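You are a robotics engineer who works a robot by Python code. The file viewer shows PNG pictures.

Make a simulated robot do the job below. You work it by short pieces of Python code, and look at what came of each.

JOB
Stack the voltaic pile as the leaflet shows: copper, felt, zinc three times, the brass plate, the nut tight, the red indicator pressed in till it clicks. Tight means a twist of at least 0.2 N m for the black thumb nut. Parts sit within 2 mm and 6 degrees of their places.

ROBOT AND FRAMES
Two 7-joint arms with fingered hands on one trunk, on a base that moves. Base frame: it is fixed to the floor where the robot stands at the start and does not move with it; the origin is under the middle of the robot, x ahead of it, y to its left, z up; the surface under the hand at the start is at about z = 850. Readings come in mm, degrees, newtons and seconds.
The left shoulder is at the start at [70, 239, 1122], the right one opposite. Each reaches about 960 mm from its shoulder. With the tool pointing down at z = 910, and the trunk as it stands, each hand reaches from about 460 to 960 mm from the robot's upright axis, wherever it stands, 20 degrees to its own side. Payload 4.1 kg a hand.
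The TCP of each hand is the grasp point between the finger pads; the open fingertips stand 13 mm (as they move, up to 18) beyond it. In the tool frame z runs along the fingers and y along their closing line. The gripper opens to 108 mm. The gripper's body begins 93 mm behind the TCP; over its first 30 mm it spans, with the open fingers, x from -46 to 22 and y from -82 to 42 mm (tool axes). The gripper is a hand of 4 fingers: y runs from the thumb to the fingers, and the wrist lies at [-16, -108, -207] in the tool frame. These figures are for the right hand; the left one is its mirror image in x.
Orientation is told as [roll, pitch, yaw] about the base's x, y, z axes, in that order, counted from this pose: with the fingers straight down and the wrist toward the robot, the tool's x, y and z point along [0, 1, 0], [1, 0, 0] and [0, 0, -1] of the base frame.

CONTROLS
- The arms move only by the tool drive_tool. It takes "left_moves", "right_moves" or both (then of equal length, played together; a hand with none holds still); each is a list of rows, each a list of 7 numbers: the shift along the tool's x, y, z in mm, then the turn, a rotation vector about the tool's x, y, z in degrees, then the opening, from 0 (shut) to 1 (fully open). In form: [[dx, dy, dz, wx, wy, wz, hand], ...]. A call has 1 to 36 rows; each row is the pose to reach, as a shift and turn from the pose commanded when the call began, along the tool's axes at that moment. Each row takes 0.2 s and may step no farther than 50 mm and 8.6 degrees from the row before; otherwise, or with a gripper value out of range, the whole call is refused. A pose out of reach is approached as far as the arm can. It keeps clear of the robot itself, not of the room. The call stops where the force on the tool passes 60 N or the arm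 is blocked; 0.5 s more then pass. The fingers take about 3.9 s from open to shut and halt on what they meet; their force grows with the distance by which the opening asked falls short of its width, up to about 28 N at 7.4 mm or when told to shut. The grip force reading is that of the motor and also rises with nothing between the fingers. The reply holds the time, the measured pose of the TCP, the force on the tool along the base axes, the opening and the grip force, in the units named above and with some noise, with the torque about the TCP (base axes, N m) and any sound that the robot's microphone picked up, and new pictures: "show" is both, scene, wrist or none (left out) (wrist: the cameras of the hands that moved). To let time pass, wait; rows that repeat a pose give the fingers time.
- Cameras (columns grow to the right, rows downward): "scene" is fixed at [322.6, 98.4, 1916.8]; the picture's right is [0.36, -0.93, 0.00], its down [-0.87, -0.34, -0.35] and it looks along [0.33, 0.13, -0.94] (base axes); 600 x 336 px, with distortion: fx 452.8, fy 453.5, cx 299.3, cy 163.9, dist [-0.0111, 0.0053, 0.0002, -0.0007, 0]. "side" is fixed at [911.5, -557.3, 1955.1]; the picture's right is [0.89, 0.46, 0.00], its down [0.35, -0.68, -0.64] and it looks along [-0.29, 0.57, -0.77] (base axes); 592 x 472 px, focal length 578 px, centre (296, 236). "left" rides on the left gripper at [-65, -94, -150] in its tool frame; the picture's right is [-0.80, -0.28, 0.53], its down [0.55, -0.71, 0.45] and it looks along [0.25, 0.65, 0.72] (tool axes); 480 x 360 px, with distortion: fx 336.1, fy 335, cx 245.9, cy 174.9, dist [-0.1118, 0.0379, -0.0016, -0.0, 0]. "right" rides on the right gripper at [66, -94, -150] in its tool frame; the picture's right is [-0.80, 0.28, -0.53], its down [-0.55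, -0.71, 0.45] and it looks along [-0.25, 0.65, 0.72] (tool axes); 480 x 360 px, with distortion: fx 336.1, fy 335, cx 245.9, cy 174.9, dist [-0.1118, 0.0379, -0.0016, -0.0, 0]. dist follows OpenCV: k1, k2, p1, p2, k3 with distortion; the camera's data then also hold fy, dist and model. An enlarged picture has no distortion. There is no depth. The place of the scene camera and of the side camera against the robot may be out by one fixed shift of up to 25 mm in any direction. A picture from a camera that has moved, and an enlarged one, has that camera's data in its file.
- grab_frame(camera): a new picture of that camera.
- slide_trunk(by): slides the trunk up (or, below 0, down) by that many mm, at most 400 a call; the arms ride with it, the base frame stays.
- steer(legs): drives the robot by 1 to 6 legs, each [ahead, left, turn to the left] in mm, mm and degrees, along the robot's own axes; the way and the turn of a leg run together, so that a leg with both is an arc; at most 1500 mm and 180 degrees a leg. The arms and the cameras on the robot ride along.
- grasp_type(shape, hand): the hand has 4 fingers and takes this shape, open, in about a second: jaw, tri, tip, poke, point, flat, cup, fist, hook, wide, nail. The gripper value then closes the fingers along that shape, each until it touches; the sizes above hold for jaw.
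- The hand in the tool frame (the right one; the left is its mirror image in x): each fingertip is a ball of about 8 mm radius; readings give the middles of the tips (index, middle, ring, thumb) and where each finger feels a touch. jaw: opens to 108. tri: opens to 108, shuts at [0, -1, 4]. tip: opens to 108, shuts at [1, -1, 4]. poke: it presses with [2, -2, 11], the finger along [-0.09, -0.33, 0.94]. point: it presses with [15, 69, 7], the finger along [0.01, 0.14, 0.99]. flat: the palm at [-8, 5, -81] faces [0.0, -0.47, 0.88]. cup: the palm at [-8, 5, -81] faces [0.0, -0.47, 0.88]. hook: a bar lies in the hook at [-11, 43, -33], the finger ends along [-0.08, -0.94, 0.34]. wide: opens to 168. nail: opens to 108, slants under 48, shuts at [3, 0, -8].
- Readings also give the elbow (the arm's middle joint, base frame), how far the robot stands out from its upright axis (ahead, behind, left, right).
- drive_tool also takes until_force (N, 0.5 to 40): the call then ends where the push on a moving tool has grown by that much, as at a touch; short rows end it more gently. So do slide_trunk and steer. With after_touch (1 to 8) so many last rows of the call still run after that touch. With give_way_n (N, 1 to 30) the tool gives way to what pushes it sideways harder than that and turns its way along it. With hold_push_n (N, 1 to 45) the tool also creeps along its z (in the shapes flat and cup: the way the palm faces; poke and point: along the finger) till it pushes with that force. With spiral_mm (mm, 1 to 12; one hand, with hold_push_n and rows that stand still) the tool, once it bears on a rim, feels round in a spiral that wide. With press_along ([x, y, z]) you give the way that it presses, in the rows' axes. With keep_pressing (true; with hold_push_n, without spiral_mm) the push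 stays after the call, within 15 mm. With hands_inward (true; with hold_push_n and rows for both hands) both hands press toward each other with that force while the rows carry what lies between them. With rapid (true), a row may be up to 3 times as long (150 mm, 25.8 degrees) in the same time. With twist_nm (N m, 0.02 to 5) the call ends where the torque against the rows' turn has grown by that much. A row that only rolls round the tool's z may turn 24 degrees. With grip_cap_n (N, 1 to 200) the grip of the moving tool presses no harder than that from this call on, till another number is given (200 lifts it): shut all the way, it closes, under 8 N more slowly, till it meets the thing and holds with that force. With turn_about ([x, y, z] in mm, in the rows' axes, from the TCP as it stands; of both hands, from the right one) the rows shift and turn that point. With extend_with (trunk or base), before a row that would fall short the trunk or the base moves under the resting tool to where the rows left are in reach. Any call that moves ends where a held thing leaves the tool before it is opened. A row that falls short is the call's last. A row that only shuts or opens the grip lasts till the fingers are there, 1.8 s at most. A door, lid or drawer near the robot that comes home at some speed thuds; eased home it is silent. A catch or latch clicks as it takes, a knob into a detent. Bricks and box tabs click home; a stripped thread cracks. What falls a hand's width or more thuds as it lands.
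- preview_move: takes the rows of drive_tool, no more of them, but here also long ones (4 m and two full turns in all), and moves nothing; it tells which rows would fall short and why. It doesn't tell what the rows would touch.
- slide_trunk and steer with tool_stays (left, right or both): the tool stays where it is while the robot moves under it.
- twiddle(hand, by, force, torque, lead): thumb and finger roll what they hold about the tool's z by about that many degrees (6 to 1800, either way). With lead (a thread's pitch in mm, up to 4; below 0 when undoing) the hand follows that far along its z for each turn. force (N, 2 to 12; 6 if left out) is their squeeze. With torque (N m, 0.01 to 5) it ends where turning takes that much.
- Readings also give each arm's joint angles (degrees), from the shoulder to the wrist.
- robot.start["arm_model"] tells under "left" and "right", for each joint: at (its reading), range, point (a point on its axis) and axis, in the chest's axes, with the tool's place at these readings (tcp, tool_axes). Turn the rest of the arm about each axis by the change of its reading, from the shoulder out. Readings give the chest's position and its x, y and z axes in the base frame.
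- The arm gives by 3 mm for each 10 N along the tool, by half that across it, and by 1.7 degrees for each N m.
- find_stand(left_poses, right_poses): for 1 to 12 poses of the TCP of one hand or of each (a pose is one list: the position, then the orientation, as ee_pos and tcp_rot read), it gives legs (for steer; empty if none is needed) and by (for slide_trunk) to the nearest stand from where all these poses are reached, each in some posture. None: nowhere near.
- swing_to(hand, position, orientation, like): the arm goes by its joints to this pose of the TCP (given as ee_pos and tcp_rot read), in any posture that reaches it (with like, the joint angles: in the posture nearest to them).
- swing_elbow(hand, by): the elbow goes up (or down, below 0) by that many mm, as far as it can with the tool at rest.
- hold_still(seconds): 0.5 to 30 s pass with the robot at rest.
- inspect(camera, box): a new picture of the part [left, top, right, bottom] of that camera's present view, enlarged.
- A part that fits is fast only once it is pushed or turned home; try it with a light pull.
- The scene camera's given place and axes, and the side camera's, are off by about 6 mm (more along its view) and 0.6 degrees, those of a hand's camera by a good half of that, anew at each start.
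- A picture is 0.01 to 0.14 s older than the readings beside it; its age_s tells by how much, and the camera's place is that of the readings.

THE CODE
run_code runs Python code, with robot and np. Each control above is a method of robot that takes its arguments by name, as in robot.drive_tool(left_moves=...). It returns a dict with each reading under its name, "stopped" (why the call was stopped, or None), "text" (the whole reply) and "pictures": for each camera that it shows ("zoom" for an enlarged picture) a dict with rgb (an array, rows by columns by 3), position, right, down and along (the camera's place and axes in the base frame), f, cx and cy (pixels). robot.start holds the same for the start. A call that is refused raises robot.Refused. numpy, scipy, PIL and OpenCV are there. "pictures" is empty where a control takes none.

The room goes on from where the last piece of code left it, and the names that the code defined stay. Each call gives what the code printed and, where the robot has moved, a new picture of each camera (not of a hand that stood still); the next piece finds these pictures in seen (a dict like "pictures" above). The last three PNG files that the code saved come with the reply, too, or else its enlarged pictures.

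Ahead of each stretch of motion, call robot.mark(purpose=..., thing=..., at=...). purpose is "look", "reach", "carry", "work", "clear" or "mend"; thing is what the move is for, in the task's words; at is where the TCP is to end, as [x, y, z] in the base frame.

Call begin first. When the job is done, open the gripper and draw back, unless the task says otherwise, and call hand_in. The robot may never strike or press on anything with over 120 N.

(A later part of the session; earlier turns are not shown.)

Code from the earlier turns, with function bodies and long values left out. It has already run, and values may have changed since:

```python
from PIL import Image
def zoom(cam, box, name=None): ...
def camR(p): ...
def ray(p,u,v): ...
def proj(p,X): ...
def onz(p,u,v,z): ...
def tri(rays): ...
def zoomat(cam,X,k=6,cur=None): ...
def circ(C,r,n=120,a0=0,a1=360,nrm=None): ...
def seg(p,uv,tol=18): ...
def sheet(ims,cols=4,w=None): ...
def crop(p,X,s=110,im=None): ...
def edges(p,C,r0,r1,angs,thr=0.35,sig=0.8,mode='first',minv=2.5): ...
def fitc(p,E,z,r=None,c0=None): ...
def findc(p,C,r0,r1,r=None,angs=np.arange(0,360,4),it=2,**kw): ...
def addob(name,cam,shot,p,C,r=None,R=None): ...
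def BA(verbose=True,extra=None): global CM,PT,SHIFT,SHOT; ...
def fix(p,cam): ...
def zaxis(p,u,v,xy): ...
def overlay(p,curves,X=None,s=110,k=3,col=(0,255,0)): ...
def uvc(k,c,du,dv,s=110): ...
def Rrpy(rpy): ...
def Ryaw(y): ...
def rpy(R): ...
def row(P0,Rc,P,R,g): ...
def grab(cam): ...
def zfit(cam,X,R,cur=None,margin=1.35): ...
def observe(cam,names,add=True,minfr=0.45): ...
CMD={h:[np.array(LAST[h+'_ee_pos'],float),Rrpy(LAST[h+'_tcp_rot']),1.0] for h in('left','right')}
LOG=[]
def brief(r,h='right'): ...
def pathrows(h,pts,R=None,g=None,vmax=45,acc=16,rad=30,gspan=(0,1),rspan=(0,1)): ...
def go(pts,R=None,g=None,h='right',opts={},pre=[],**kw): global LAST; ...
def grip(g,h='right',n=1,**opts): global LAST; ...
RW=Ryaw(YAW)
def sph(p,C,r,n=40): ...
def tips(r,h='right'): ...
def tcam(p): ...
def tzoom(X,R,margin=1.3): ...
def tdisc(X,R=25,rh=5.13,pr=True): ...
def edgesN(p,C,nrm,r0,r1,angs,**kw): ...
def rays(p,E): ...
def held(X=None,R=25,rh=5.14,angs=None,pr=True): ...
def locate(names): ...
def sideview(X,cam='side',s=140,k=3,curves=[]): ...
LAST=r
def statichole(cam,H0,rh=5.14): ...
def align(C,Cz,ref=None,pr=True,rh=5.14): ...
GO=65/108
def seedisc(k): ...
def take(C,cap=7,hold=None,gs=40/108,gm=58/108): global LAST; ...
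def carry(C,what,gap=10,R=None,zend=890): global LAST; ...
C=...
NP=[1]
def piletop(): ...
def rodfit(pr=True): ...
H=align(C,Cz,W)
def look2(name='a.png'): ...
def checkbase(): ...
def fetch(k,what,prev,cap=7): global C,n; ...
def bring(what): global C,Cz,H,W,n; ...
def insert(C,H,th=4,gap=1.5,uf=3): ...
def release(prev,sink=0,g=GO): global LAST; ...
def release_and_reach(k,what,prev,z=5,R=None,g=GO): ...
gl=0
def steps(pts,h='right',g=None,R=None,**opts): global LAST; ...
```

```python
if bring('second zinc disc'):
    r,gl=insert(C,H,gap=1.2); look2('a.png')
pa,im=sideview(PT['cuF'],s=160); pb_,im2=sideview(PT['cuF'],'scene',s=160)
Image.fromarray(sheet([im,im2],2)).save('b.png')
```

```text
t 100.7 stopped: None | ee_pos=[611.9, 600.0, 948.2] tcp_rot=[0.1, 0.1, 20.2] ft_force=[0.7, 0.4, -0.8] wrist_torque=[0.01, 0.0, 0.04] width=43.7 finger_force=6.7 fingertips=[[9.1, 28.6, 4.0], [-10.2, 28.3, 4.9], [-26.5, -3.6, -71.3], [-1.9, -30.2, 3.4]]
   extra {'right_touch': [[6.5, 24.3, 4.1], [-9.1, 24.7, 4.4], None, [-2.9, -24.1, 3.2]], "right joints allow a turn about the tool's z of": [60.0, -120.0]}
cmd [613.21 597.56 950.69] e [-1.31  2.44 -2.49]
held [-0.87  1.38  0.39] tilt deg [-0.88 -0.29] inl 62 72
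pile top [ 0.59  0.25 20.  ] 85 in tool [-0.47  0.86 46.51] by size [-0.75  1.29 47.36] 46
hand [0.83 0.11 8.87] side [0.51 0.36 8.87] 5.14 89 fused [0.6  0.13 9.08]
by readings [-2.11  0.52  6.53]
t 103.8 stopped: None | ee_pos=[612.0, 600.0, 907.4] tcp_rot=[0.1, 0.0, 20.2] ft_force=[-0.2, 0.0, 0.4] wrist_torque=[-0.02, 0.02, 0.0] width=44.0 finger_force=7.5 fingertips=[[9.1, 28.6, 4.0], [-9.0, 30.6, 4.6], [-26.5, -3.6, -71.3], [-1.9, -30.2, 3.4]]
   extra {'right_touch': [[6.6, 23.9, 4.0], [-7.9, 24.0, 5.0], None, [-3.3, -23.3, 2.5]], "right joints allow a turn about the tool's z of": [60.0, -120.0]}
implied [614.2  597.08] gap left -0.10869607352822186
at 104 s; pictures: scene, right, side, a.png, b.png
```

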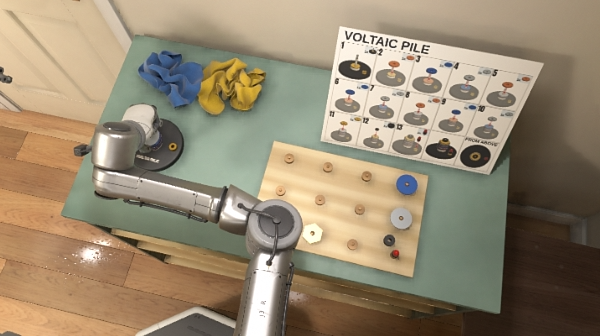

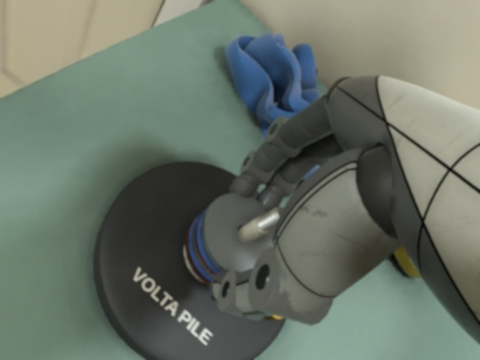

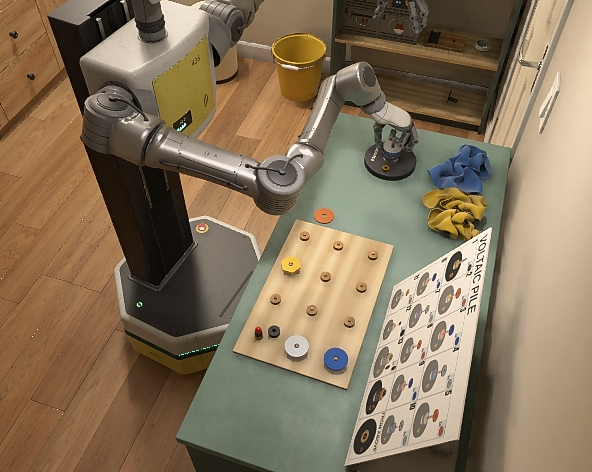

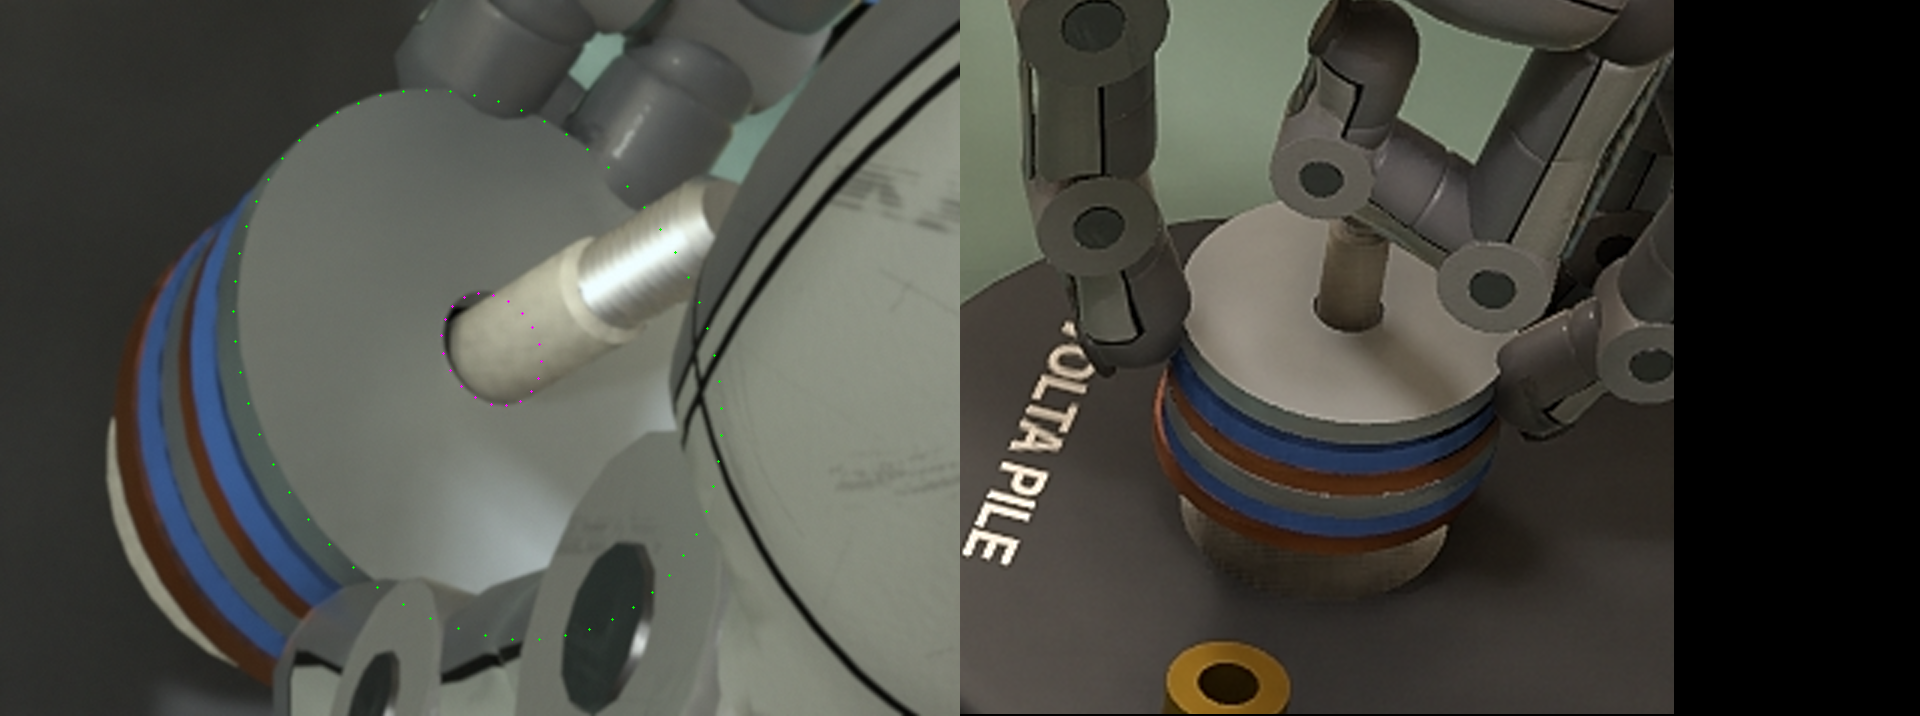

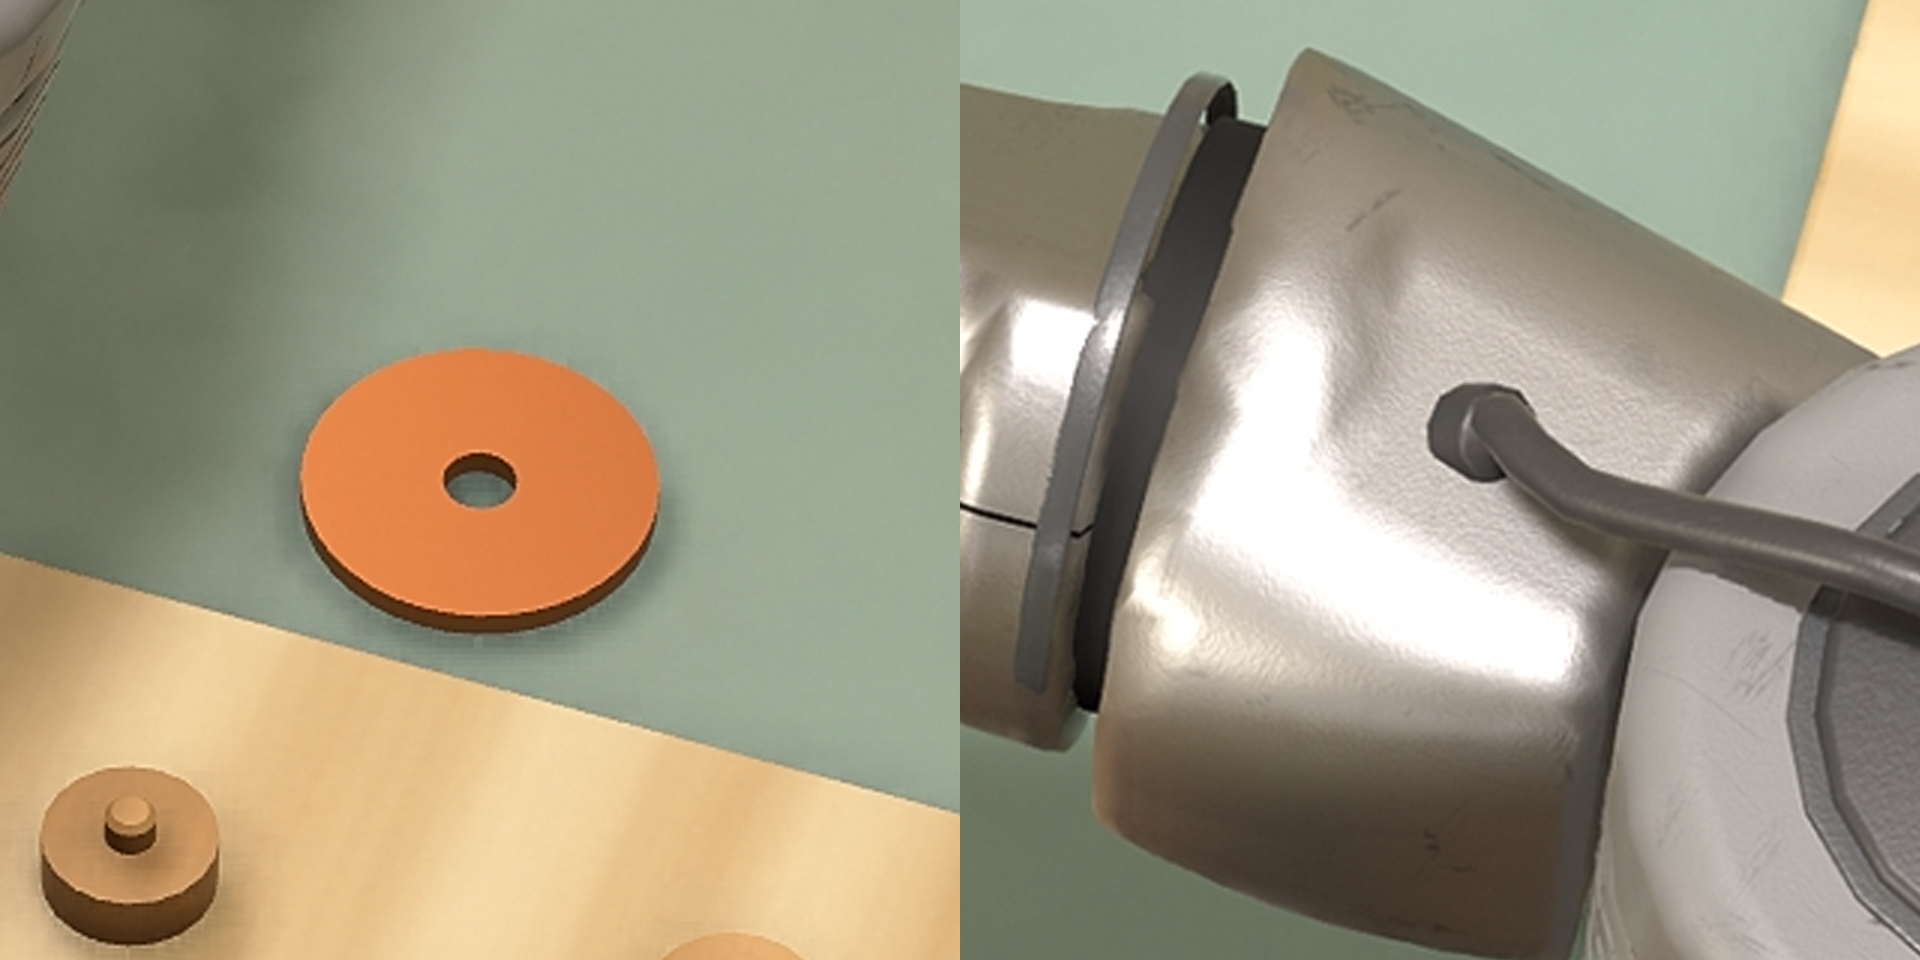

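```python
release('second zinc disc'); NP[0]+=1
robot.mark(purpose='mend',thing='fallen copper disc',at=[*map(float,PT['cuF'])])
P=CMD['right'][0].copy(); T=PT['cuF']+[-2,-3,60]
r=go([[P[0],P[1],975],[T[0],T[1],945],T],rad=[18,30],acc=12)
r=robot.grasp_type(shape='nail',hand='right'); LAST=r; brief(r); CMD['right'][2]=1.0
r=go([T-[0,0,38]],g=56/108,acc=3,vmax=8,gspan=(0,0.3))
checkbase()
C,n,im=seedisc('cuF'); pa,im2=sideview(PT['cuF']+[0,0,15],s=119)
Image.fromarray(sheet([im,im2],2)).save('a.png')
```

```text
t 105.2 stopped: None | ee_pos=[612.1, 599.9, 907.3] tcp_rot=[0.1, 0.0, 20.2] ft_force=[-0.7, -1.4, 0.2] wrist_torque=[0.06, 0.02, -0.02] width=64.2 finger_force=0.0 fingertips=[[10.1, 39.6, 4.2], [-9.3, 40.3, 5.0], [-27.1, -8.0, -61.3], [-4.2, -39.7, 2.8]]
   extra {'left_mean force': [-0.16, -0.07, 0.0], 'right_mean force': [0.24, -0.07, 0.36], "right joints allow a turn about the tool's z of": [60.0, -120.0]}
t 107.9 stopped: None | ee_pos=[537.3, 340.6, 914.0] tcp_rot=[0.1, 0.0, 20.2] ft_force=[-0.3, 0.2, 0.3] wrist_torque=[-0.02, -0.02, -0.03] width=64.3 finger_force=0.0 fingertips=[[10.1, 39.6, 4.2], [-9.3, 40.3, 5.0], [-26.9, -7.4, -60.5], [-4.2, -39.7, 2.8]]
   extra {"right joints allow a turn about the tool's z of": [80.0, -250.0]}
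t 108.8 stopped: None | ee_pos=[537.2, 340.5, 914.2] tcp_rot=[0.1, 0.0, 20.2] ft_force=[-0.8, 0.0, -0.3] wrist_torque=[-0.01, 0.03, -0.05] width=100.8 finger_force=0.0 fingertips=[[0.3, 61.1, 3.0], [-10.3, -3.8, -46.5], [-26.9, -7.4, -60.5], [-7.2, -60.5, 1.9]]
t 110.8 stopped: None | ee_pos=[536.3, 339.4, 876.4] tcp_rot=[0.1, 0.1, 20.2] ft_force=[-1.0, 0.5, 0.7] wrist_torque=[-0.03, -0.01, 0.02] width=56.6 finger_force=0.1 fingertips=[[0.6, 33.0, -3.0], [-10.2, -4.4, -51.4], [-27.6, -7.8, -60.9], [-1.6, -33.9, -4.4]]
   extra {"right joints allow a turn about the tool's z of": [80.0, -250.0]}
side socket moved [0.05 0.  ] 90
scene socket moved [0.02 0.03] 90
pile top [ 0.02  0.56 24.  ] 86
held [ 0.57  1.38 22.54] tilt deg [-0.55 -0.25] inl 87 72
at 111 s; pictures: scene, right, side, a.png
```

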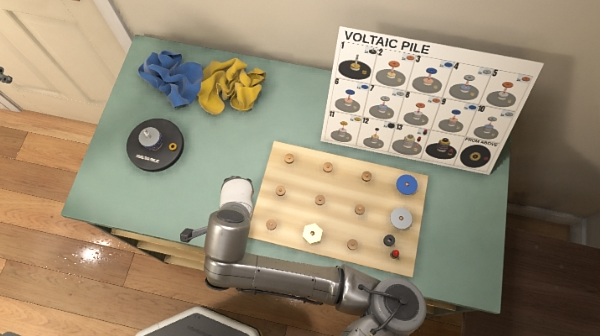

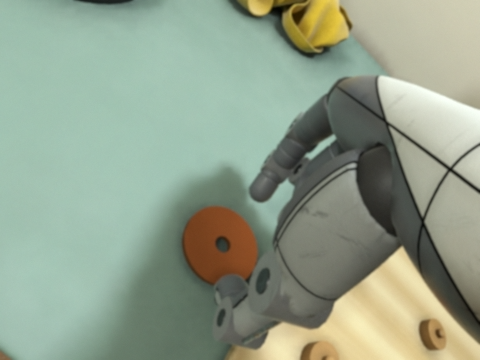

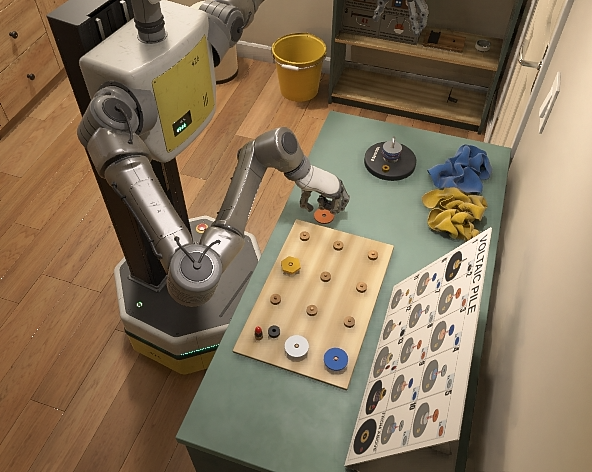

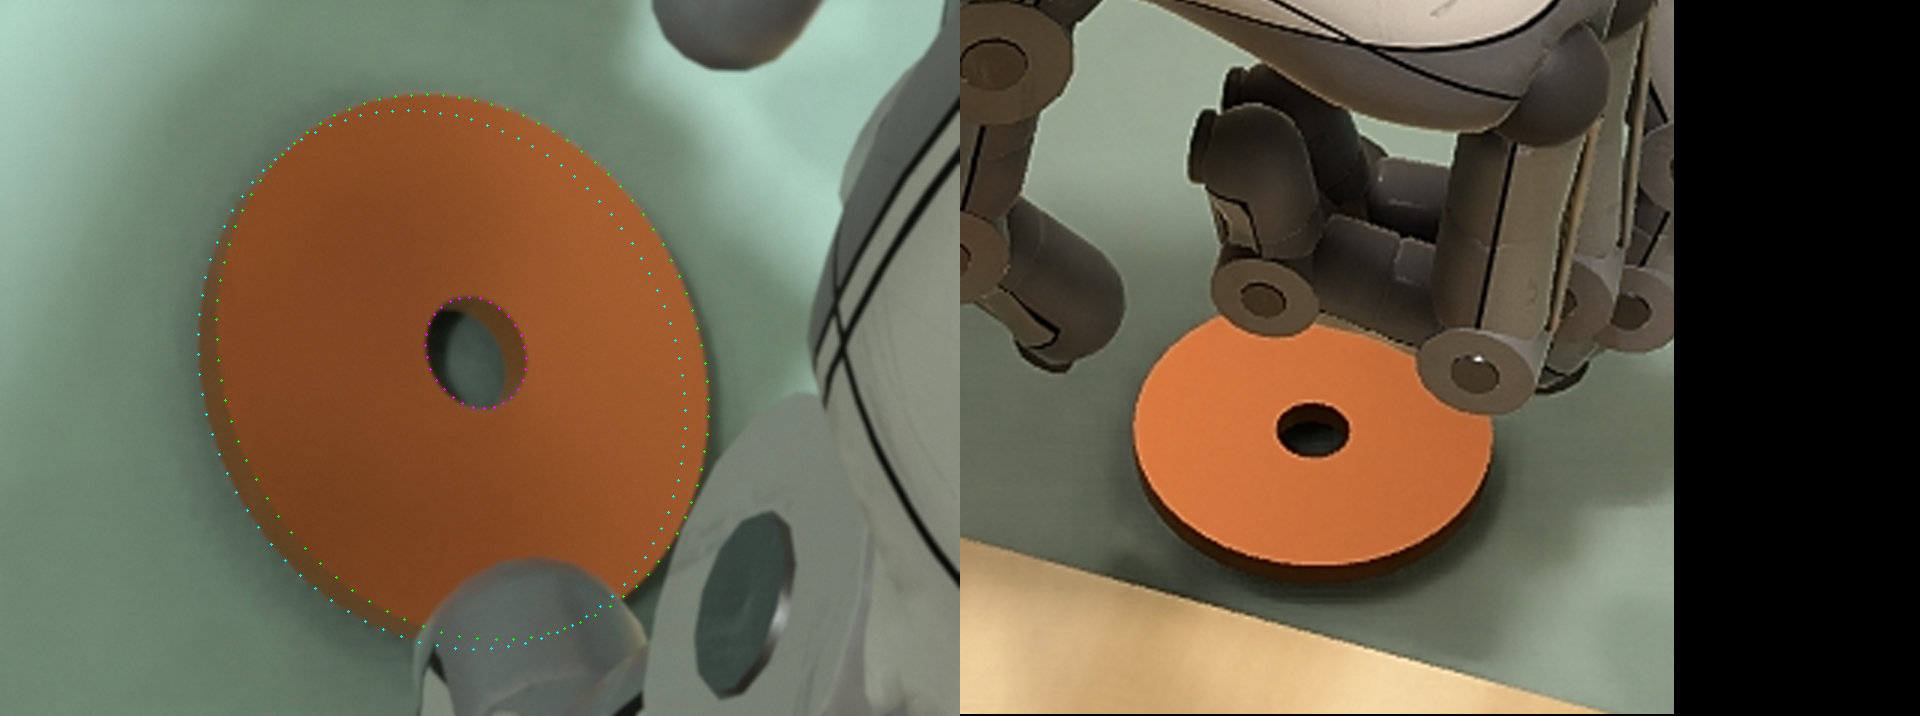

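```python
T=CMD['right'][0]+RW@(C-np.array([0.3,0.6,1.0])); print(T)
r=steps([T+[0,0,z] for z in (17,12,7,4,2,1,0,-1,-2,-3)],until_force=2.5)
C,n,im=held(np.array([0.3,0.6,1.0])); pa,im2=sideview(PT['cuF']+[0,0,5],s=119)
Image.fromarray(sheet([im,im2],2)).save('a.png')
if r['stopped'] and abs(C[0])<2 and abs(C[1])<3:
    r=grip(0.,n=2,grip_cap_n=5,hold_push_n=3); print(r['text'][-600:])
    C,n,im=held(np.array([0.3,0.6,-1.0])); pa,im2=sideview(PT['cuF']+[0,0,5],s=119)
    Image.fromarray(sheet([im,im2],2)).save('b.png')
```

```text
[538.42 338.01 855.52]
t 113.1 stopped: stopped in row 9 (right hand): the force on the tool changed by as much as was asked; the commanded pose now lies on the row's line, as far along as the tool got | ee_pos=[537.0, 340.2, 855.9] tcp_rot=[0.1, 0.1, 20.2] ft_force=[-0.1, 0.3, -0.2] wrist_torque=[-0.01, -0.06, 0.02] width=56.1 finger_force=0.1 fingertips=[[0.1, 36.2, -4.1], [-9.0, -4.4, -51.9], [-27.3, -8.2, -60.3], [-3.0, -36.3, -4.5]]
   extra {"right joints allow a turn about the tool's z of": [80.0, -250.0], 'stopped in row 9 (right hand)': "the force on the tool changed by as much as was asked; the commanded pose now lies on the row's line, as far along as the tool got"}
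held [-0.64  0.26  1.7 ] tilt deg [-0.53 -0.18] inl 84 72
t 116.2 stopped: None | ee_pos=[536.7, 339.5, 854.7] tcp_rot=[0.1, 0.0, 20.2] ft_force=[1.3, 0.1, 1.6] wrist_torque=[-0.01, 0.03, -0.06] width=0.2 finger_force=5.5 fingertips=[[4.3, 4.3, -7.2], [-8.7, -4.0, -53.9], [-26.4, -7.6, -62.1], [2.2, -7.8, -9.3]]
   extra {'left_mean force': [0.3, -0.32, 0.08], 'right_mean force': [0.22, 0.04, 2.04], "right joints allow a turn about the tool's z of": [80.0, -250.0]}
rque: [-0.01, 0.03, -0.06]
right_width: 0.2
right_finger_force: 5.5
right_shape: nail
right_fingertips: [[4.3, 4.3, -7.2], [-8.7, -4.0, -53.9], [-26.4, -7.6, -62.1], [2.2, -7.8, -9.3]]
right_joint angles: [57.9, 40.8, -69.9, 135.3, 31.8, -90.4, 78.5]
right_elbow: [420.1, -48.5, 993.7]
right joints allow a turn about the tool's z of: [80.0, -250.0]
trunk travel left (down, up): [-628.0, 312.0]
robot x, y, heading: [25.3, 363.5, -0.6]
stands out: [568.0, 289.0, 696.0, 475.0]
chest position: [24.2, 367.3, 1120.7]
chest axes: [[1.0, -0.0073, -0.0031], [0.0073, 1.0, -0.0015], [0.0031, 0.0015, 1.0]]
held [-1.99  4.81  6.24] tilt deg [-2.5   0.99] inl 61 18
at 116 s; pictures: scene, right, side, a.png, b.png
```

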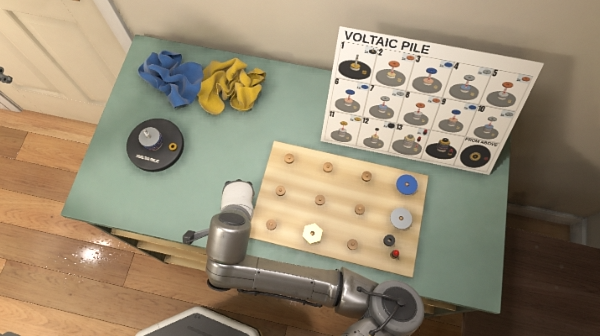

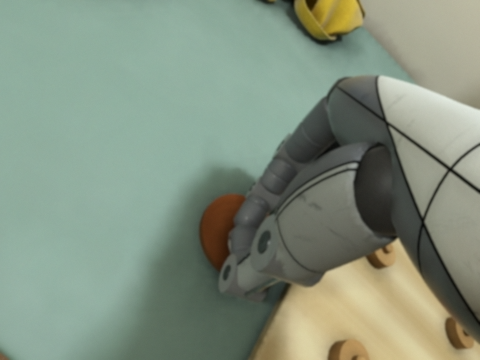

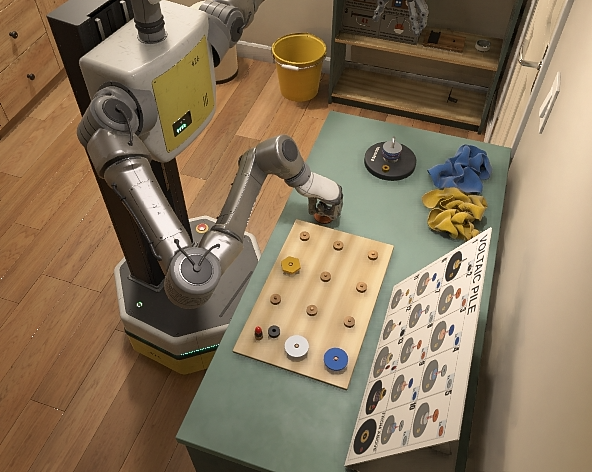

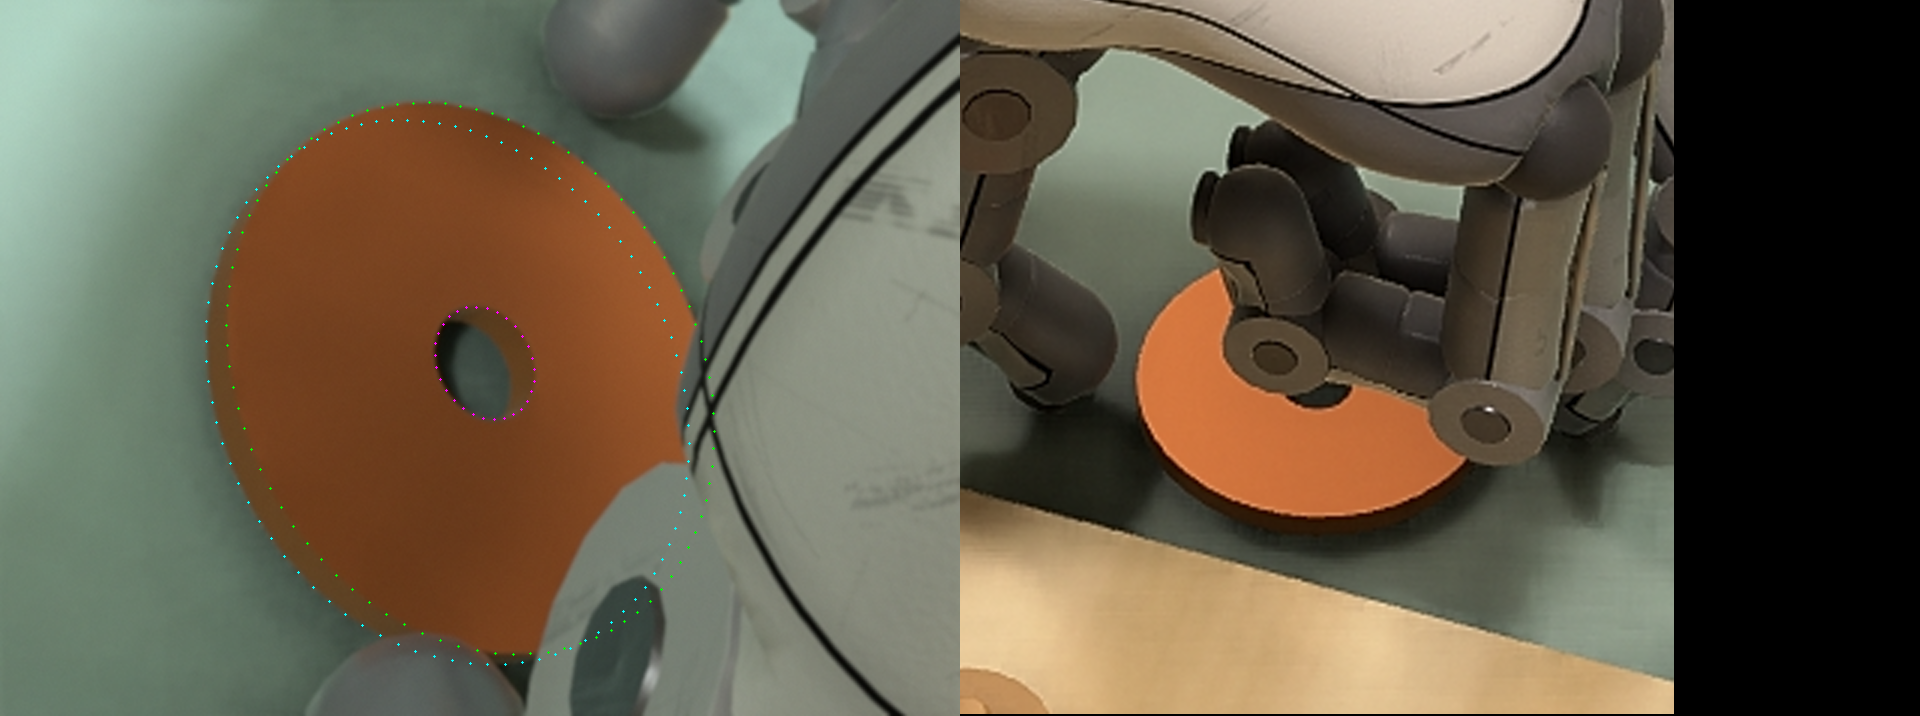

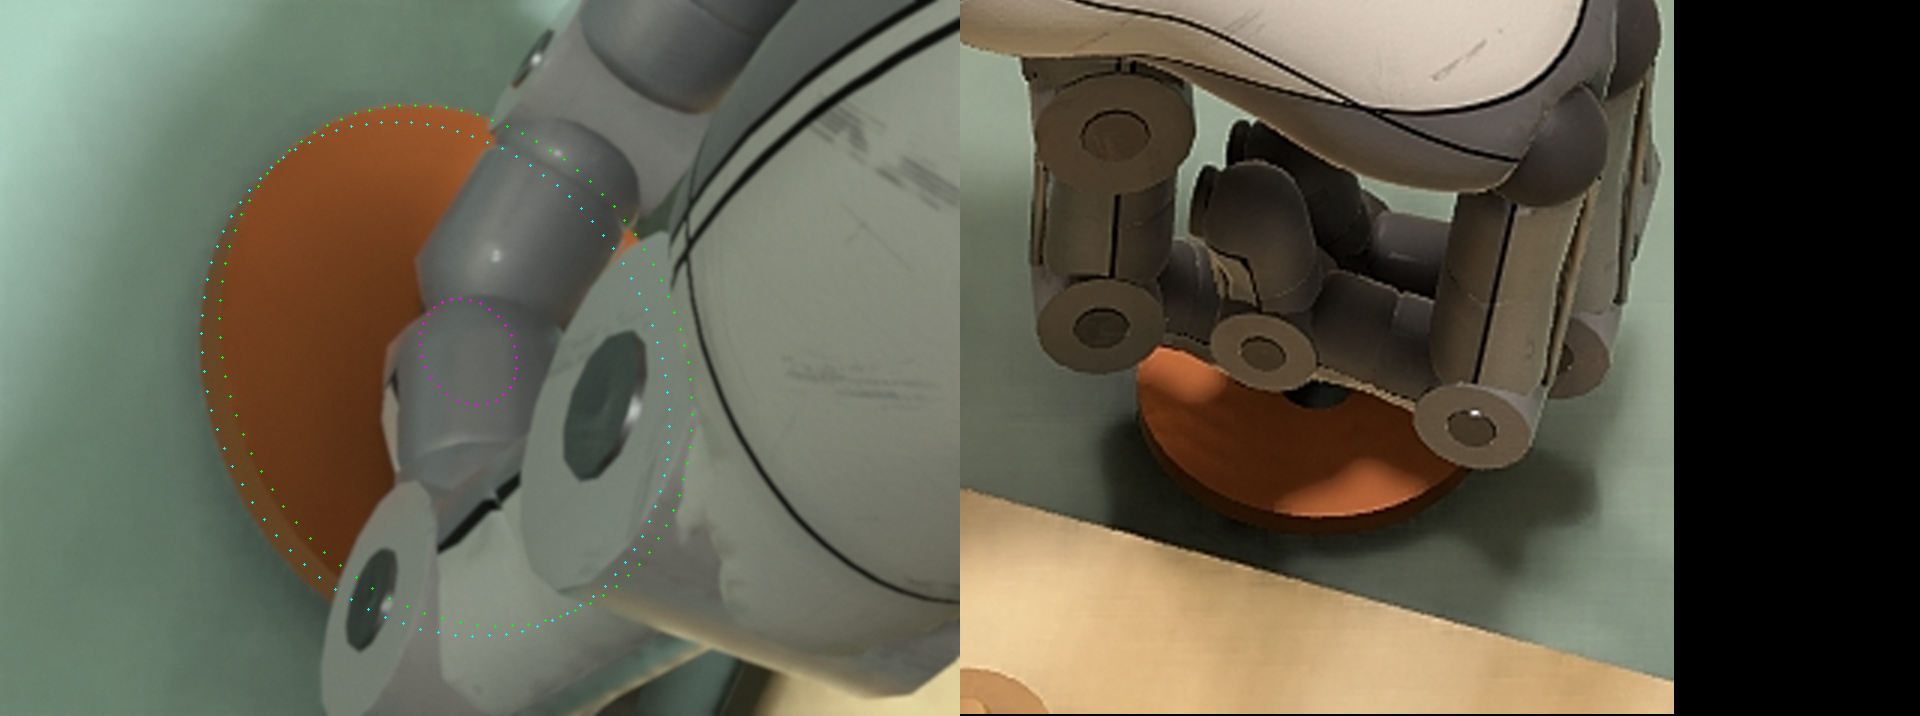

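```python
CMD['right'][0][2]=854.0
P=CMD['right'][0].copy(); Rc=CMD['right'][1]; T=P+[0,0,4]
rows=[row(P,Rc,T,Rc,0.0),row(P,Rc,T,Rc,49/108),row(P,Rc,T,Rc,49/108)]
r=robot.drive_tool(right_moves=rows); LAST=r; brief(r); CMD['right']=[T,Rc,49/108]
C,n,im=held(np.array([0.3,0.6,4.0])); pa,im2=sideview(PT['cuF']+[0,0,5],s=119)
Image.fromarray(sheet([im,im2],2)).save('a.png')
```

```text
t 117.5 stopped: None | ee_pos=[536.4, 340.1, 857.0] tcp_rot=[0.1, 0.0, 20.2] ft_force=[-0.5, 0.0, -0.2] wrist_torque=[0.0, 0.0, 0.02] width=48.9 finger_force=0.1 fingertips=[[0.5, 32.6, -7.0], [-8.9, -3.6, -51.2], [-27.5, -8.3, -59.7], [-1.9, -31.8, -9.2]]
   extra {'left_mean force': [-0.26, 0.33, 0.03], 'right_mean force': [-0.11, 0.66, -0.37], "right joints allow a turn about the tool's z of": [80.0, -250.0]}
held [-0.14  0.46  3.2 ] tilt deg [-0.59 -0.31] inl 86 72
at 118 s; pictures: scene, right, side, a.png
```

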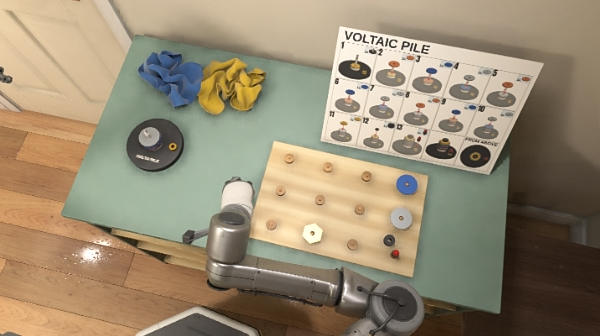

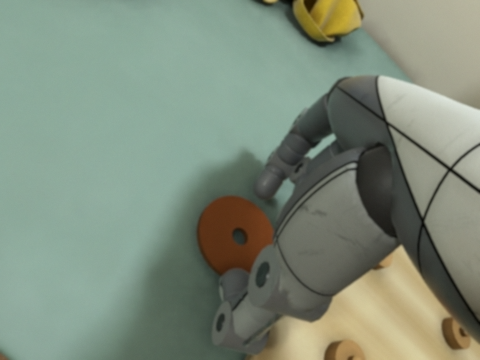

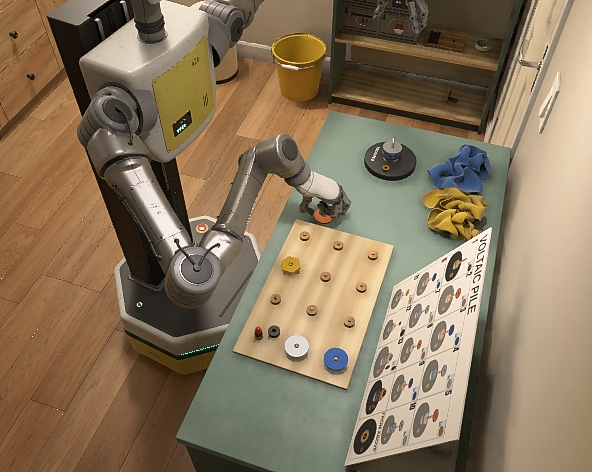

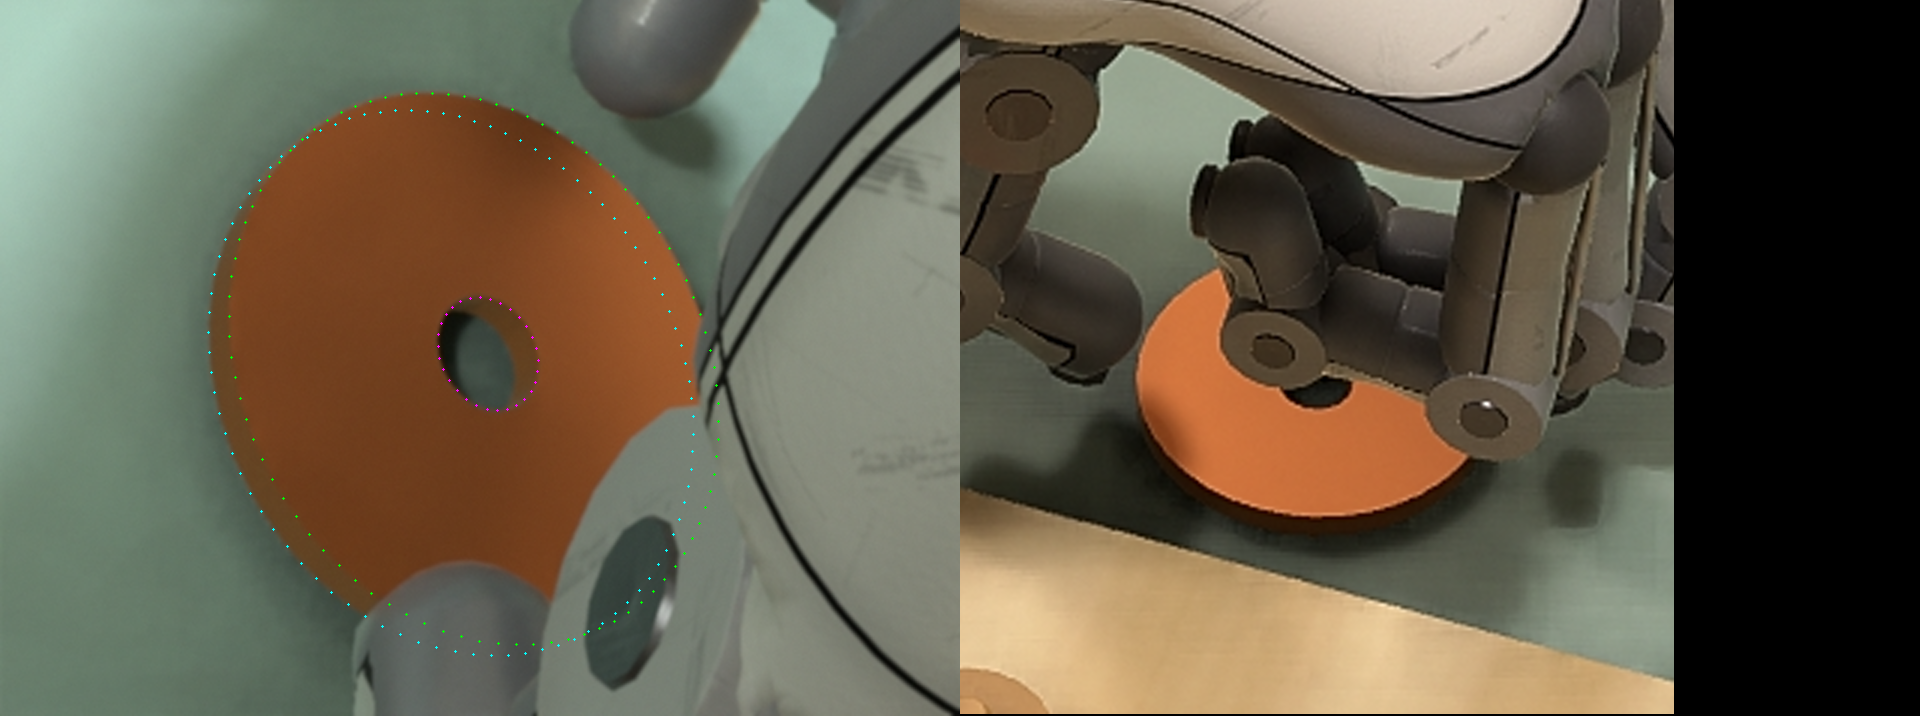

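```python
P=CMD['right'][0].copy()
r=steps([P-[0,0,z] for z in (2.5,4.5,5.5,6,6,6)],hold_push_n=4)
CMD['right'][0][2]=r['right_ee_pos'][2]
C,n,im=held(np.array([0.3,0.6,-3.0])); pa,im2=sideview(PT['cuF']+[0,0,5],s=119)
Image.fromarray(sheet([im,im2],2)).save('a.png')
if r['right_ft_force'][2]>2.5 and C[2]<-1.5:
    r=grip(20/108,n=2,grip_cap_n=5,hold_push_n=4)
    C,n,im=held(np.array([0.3,0.6,-3.0])); pa,im2=sideview(PT['cuF']+[0,0,5],s=119)
    Image.fromarray(sheet([im,im2],2)).save('b.png')
```

```text
t 118.9 stopped: None | ee_pos=[536.6, 339.3, 851.9] tcp_rot=[0.2, -0.3, 20.1] ft_force=[0.7, 0.3, 5.0] wrist_torque=[0.04, -0.01, -0.02] width=48.9 finger_force=0.1 fingertips=[[0.5, 32.6, -7.0], [-8.9, -3.6, -51.2], [-27.5, -8.3, -59.7], [-1.5, -32.2, -8.2]]
   extra {'left_mean force': [-0.3, 0.11, 0.02], 'right_mean force': [0.19, 0.79, 5.39], 'right_touch': [[3.7, 30.8, 2.0], None, None, [3.3, -28.7, 0.9]], "right joints allow a turn about the tool's z of": [80.0, -250.0]}
held [-0.11  0.4  -3.08] tilt deg [-0.65 -0.5 ] inl 82 72
t 120.2 stopped: None | ee_pos=[537.0, 339.5, 852.2] tcp_rot=[0.0, -0.1, 20.0] ft_force=[0.8, 1.0, 3.8] wrist_torque=[-0.02, 0.0, 0.03] width=39.6 finger_force=4.4 fingertips=[[0.9, 27.1, -7.8], [-8.7, -3.0, -57.7], [-26.4, -8.2, -65.9], [-0.9, -29.0, -9.8]]
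   extra {'left_mean force': [-0.05, -0.19, -0.02], 'right_mean force': [1.09, 0.15, 3.91], 'right_touch': [[-2.1, 23.2, -1.3], None, None, [-2.8, -23.5, -1.7]], "right joints allow a turn about the tool's z of": [80.0, -250.0]}
held [ 0.02 -0.75 -2.48] tilt deg [-0.59 -0.34] inl 74 72
at 120 s; pictures: scene, right, side, a.png, b.png
```

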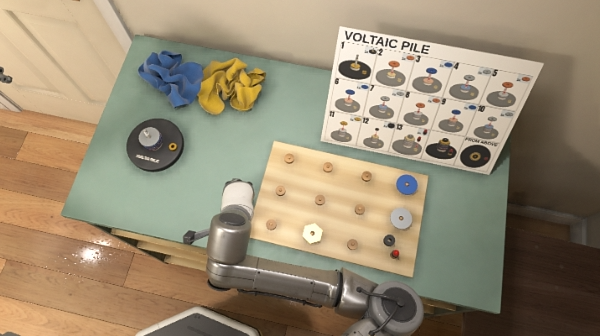

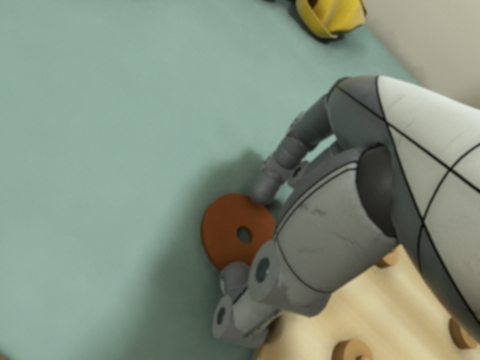

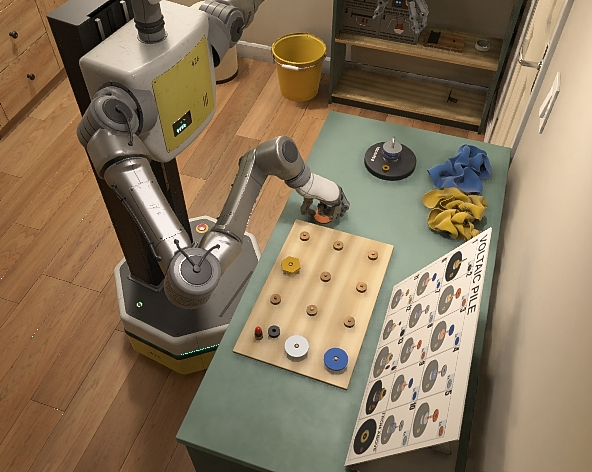

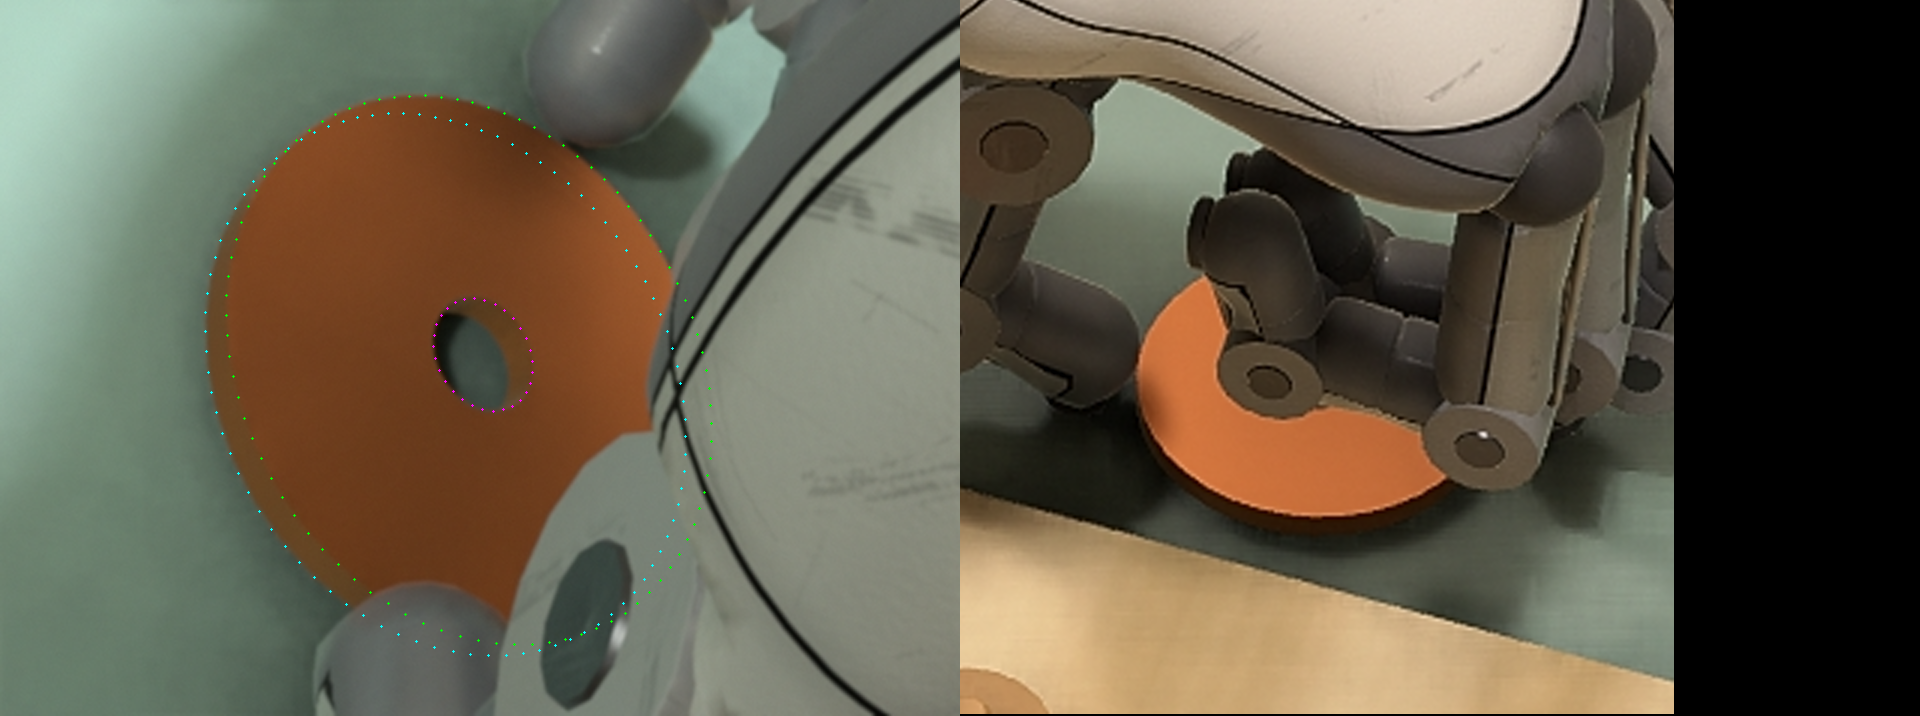

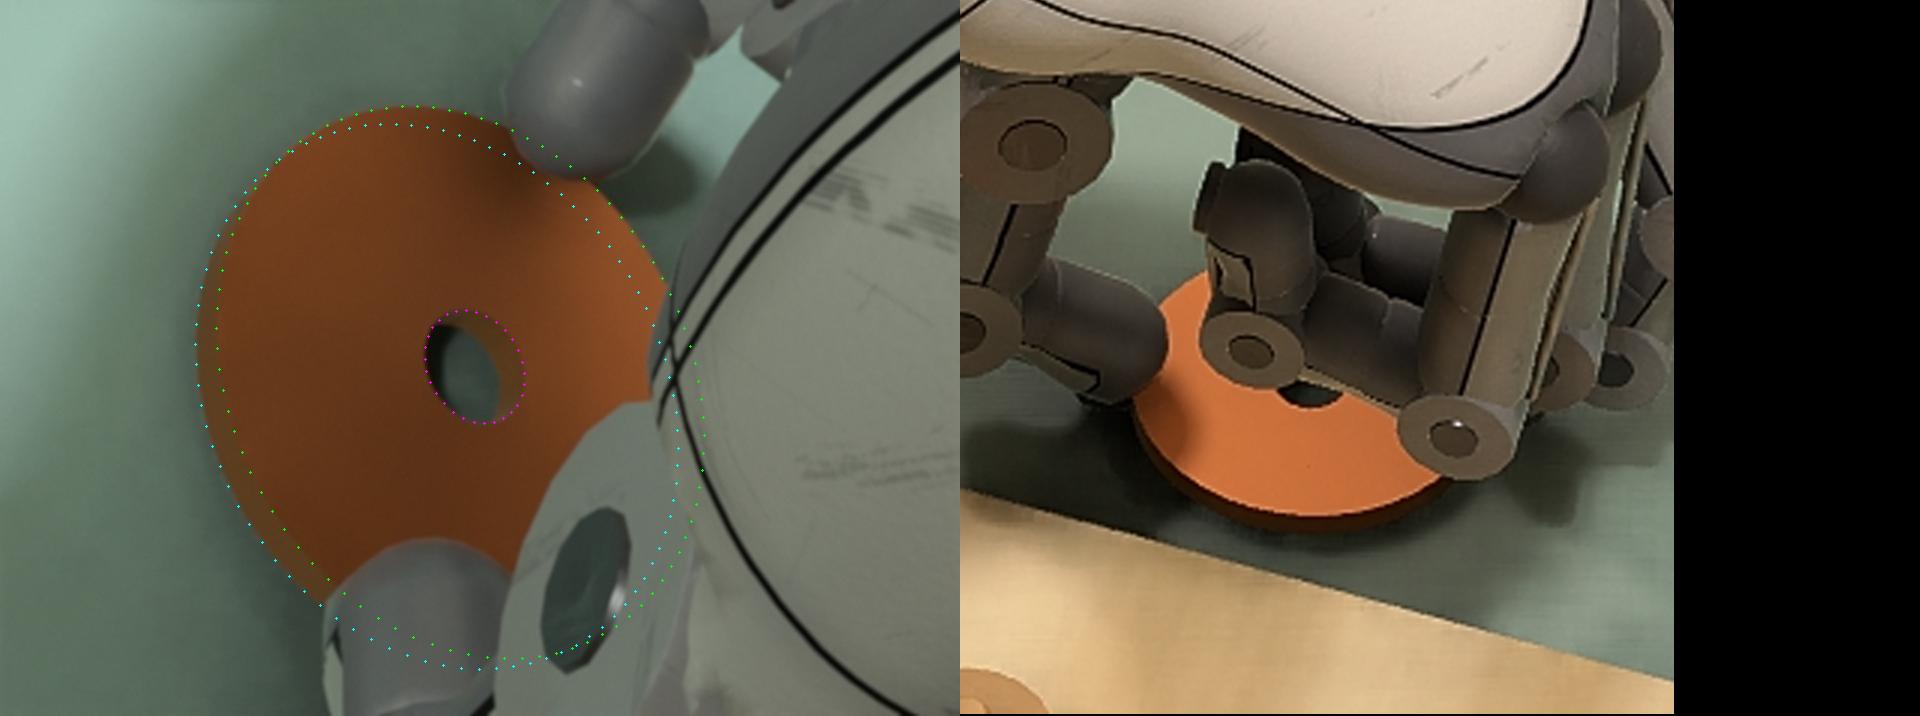

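```python
P=CMD['right'][0].copy()
r=steps([P+[0,0,z] for z in (2,5,8,9)])
C,n,im=held(np.array([0,-0.7,-2.0])); pa,im2=sideview(PT['cuF']+[0,0,5],s=119)
Image.fromarray(sheet([im,im2],2)).save('b.png')
```

```text
t 121.4 stopped: None | ee_pos=[536.6, 339.9, 859.3] tcp_rot=[0.0, -0.1, 20.0] ft_force=[-0.4, -1.1, -0.2] wrist_torque=[0.0, 0.01, -0.01] width=38.6 finger_force=5.7 fingertips=[[0.5, 25.9, -7.0], [-9.0, -3.3, -60.5], [-26.6, -5.9, -68.5], [-0.9, -29.0, -9.8]]
   extra {'right_touch': [[-4.3, 23.2, -0.2], None, None, [-5.8, -23.2, -0.4]], "right joints allow a turn about the tool's z of": [80.0, -250.0]}
held [ 0.13 -0.97 -0.59] tilt deg [-11.7   -0.83] inl 77 72
at 121 s; pictures: scene, right, side, b.png
```

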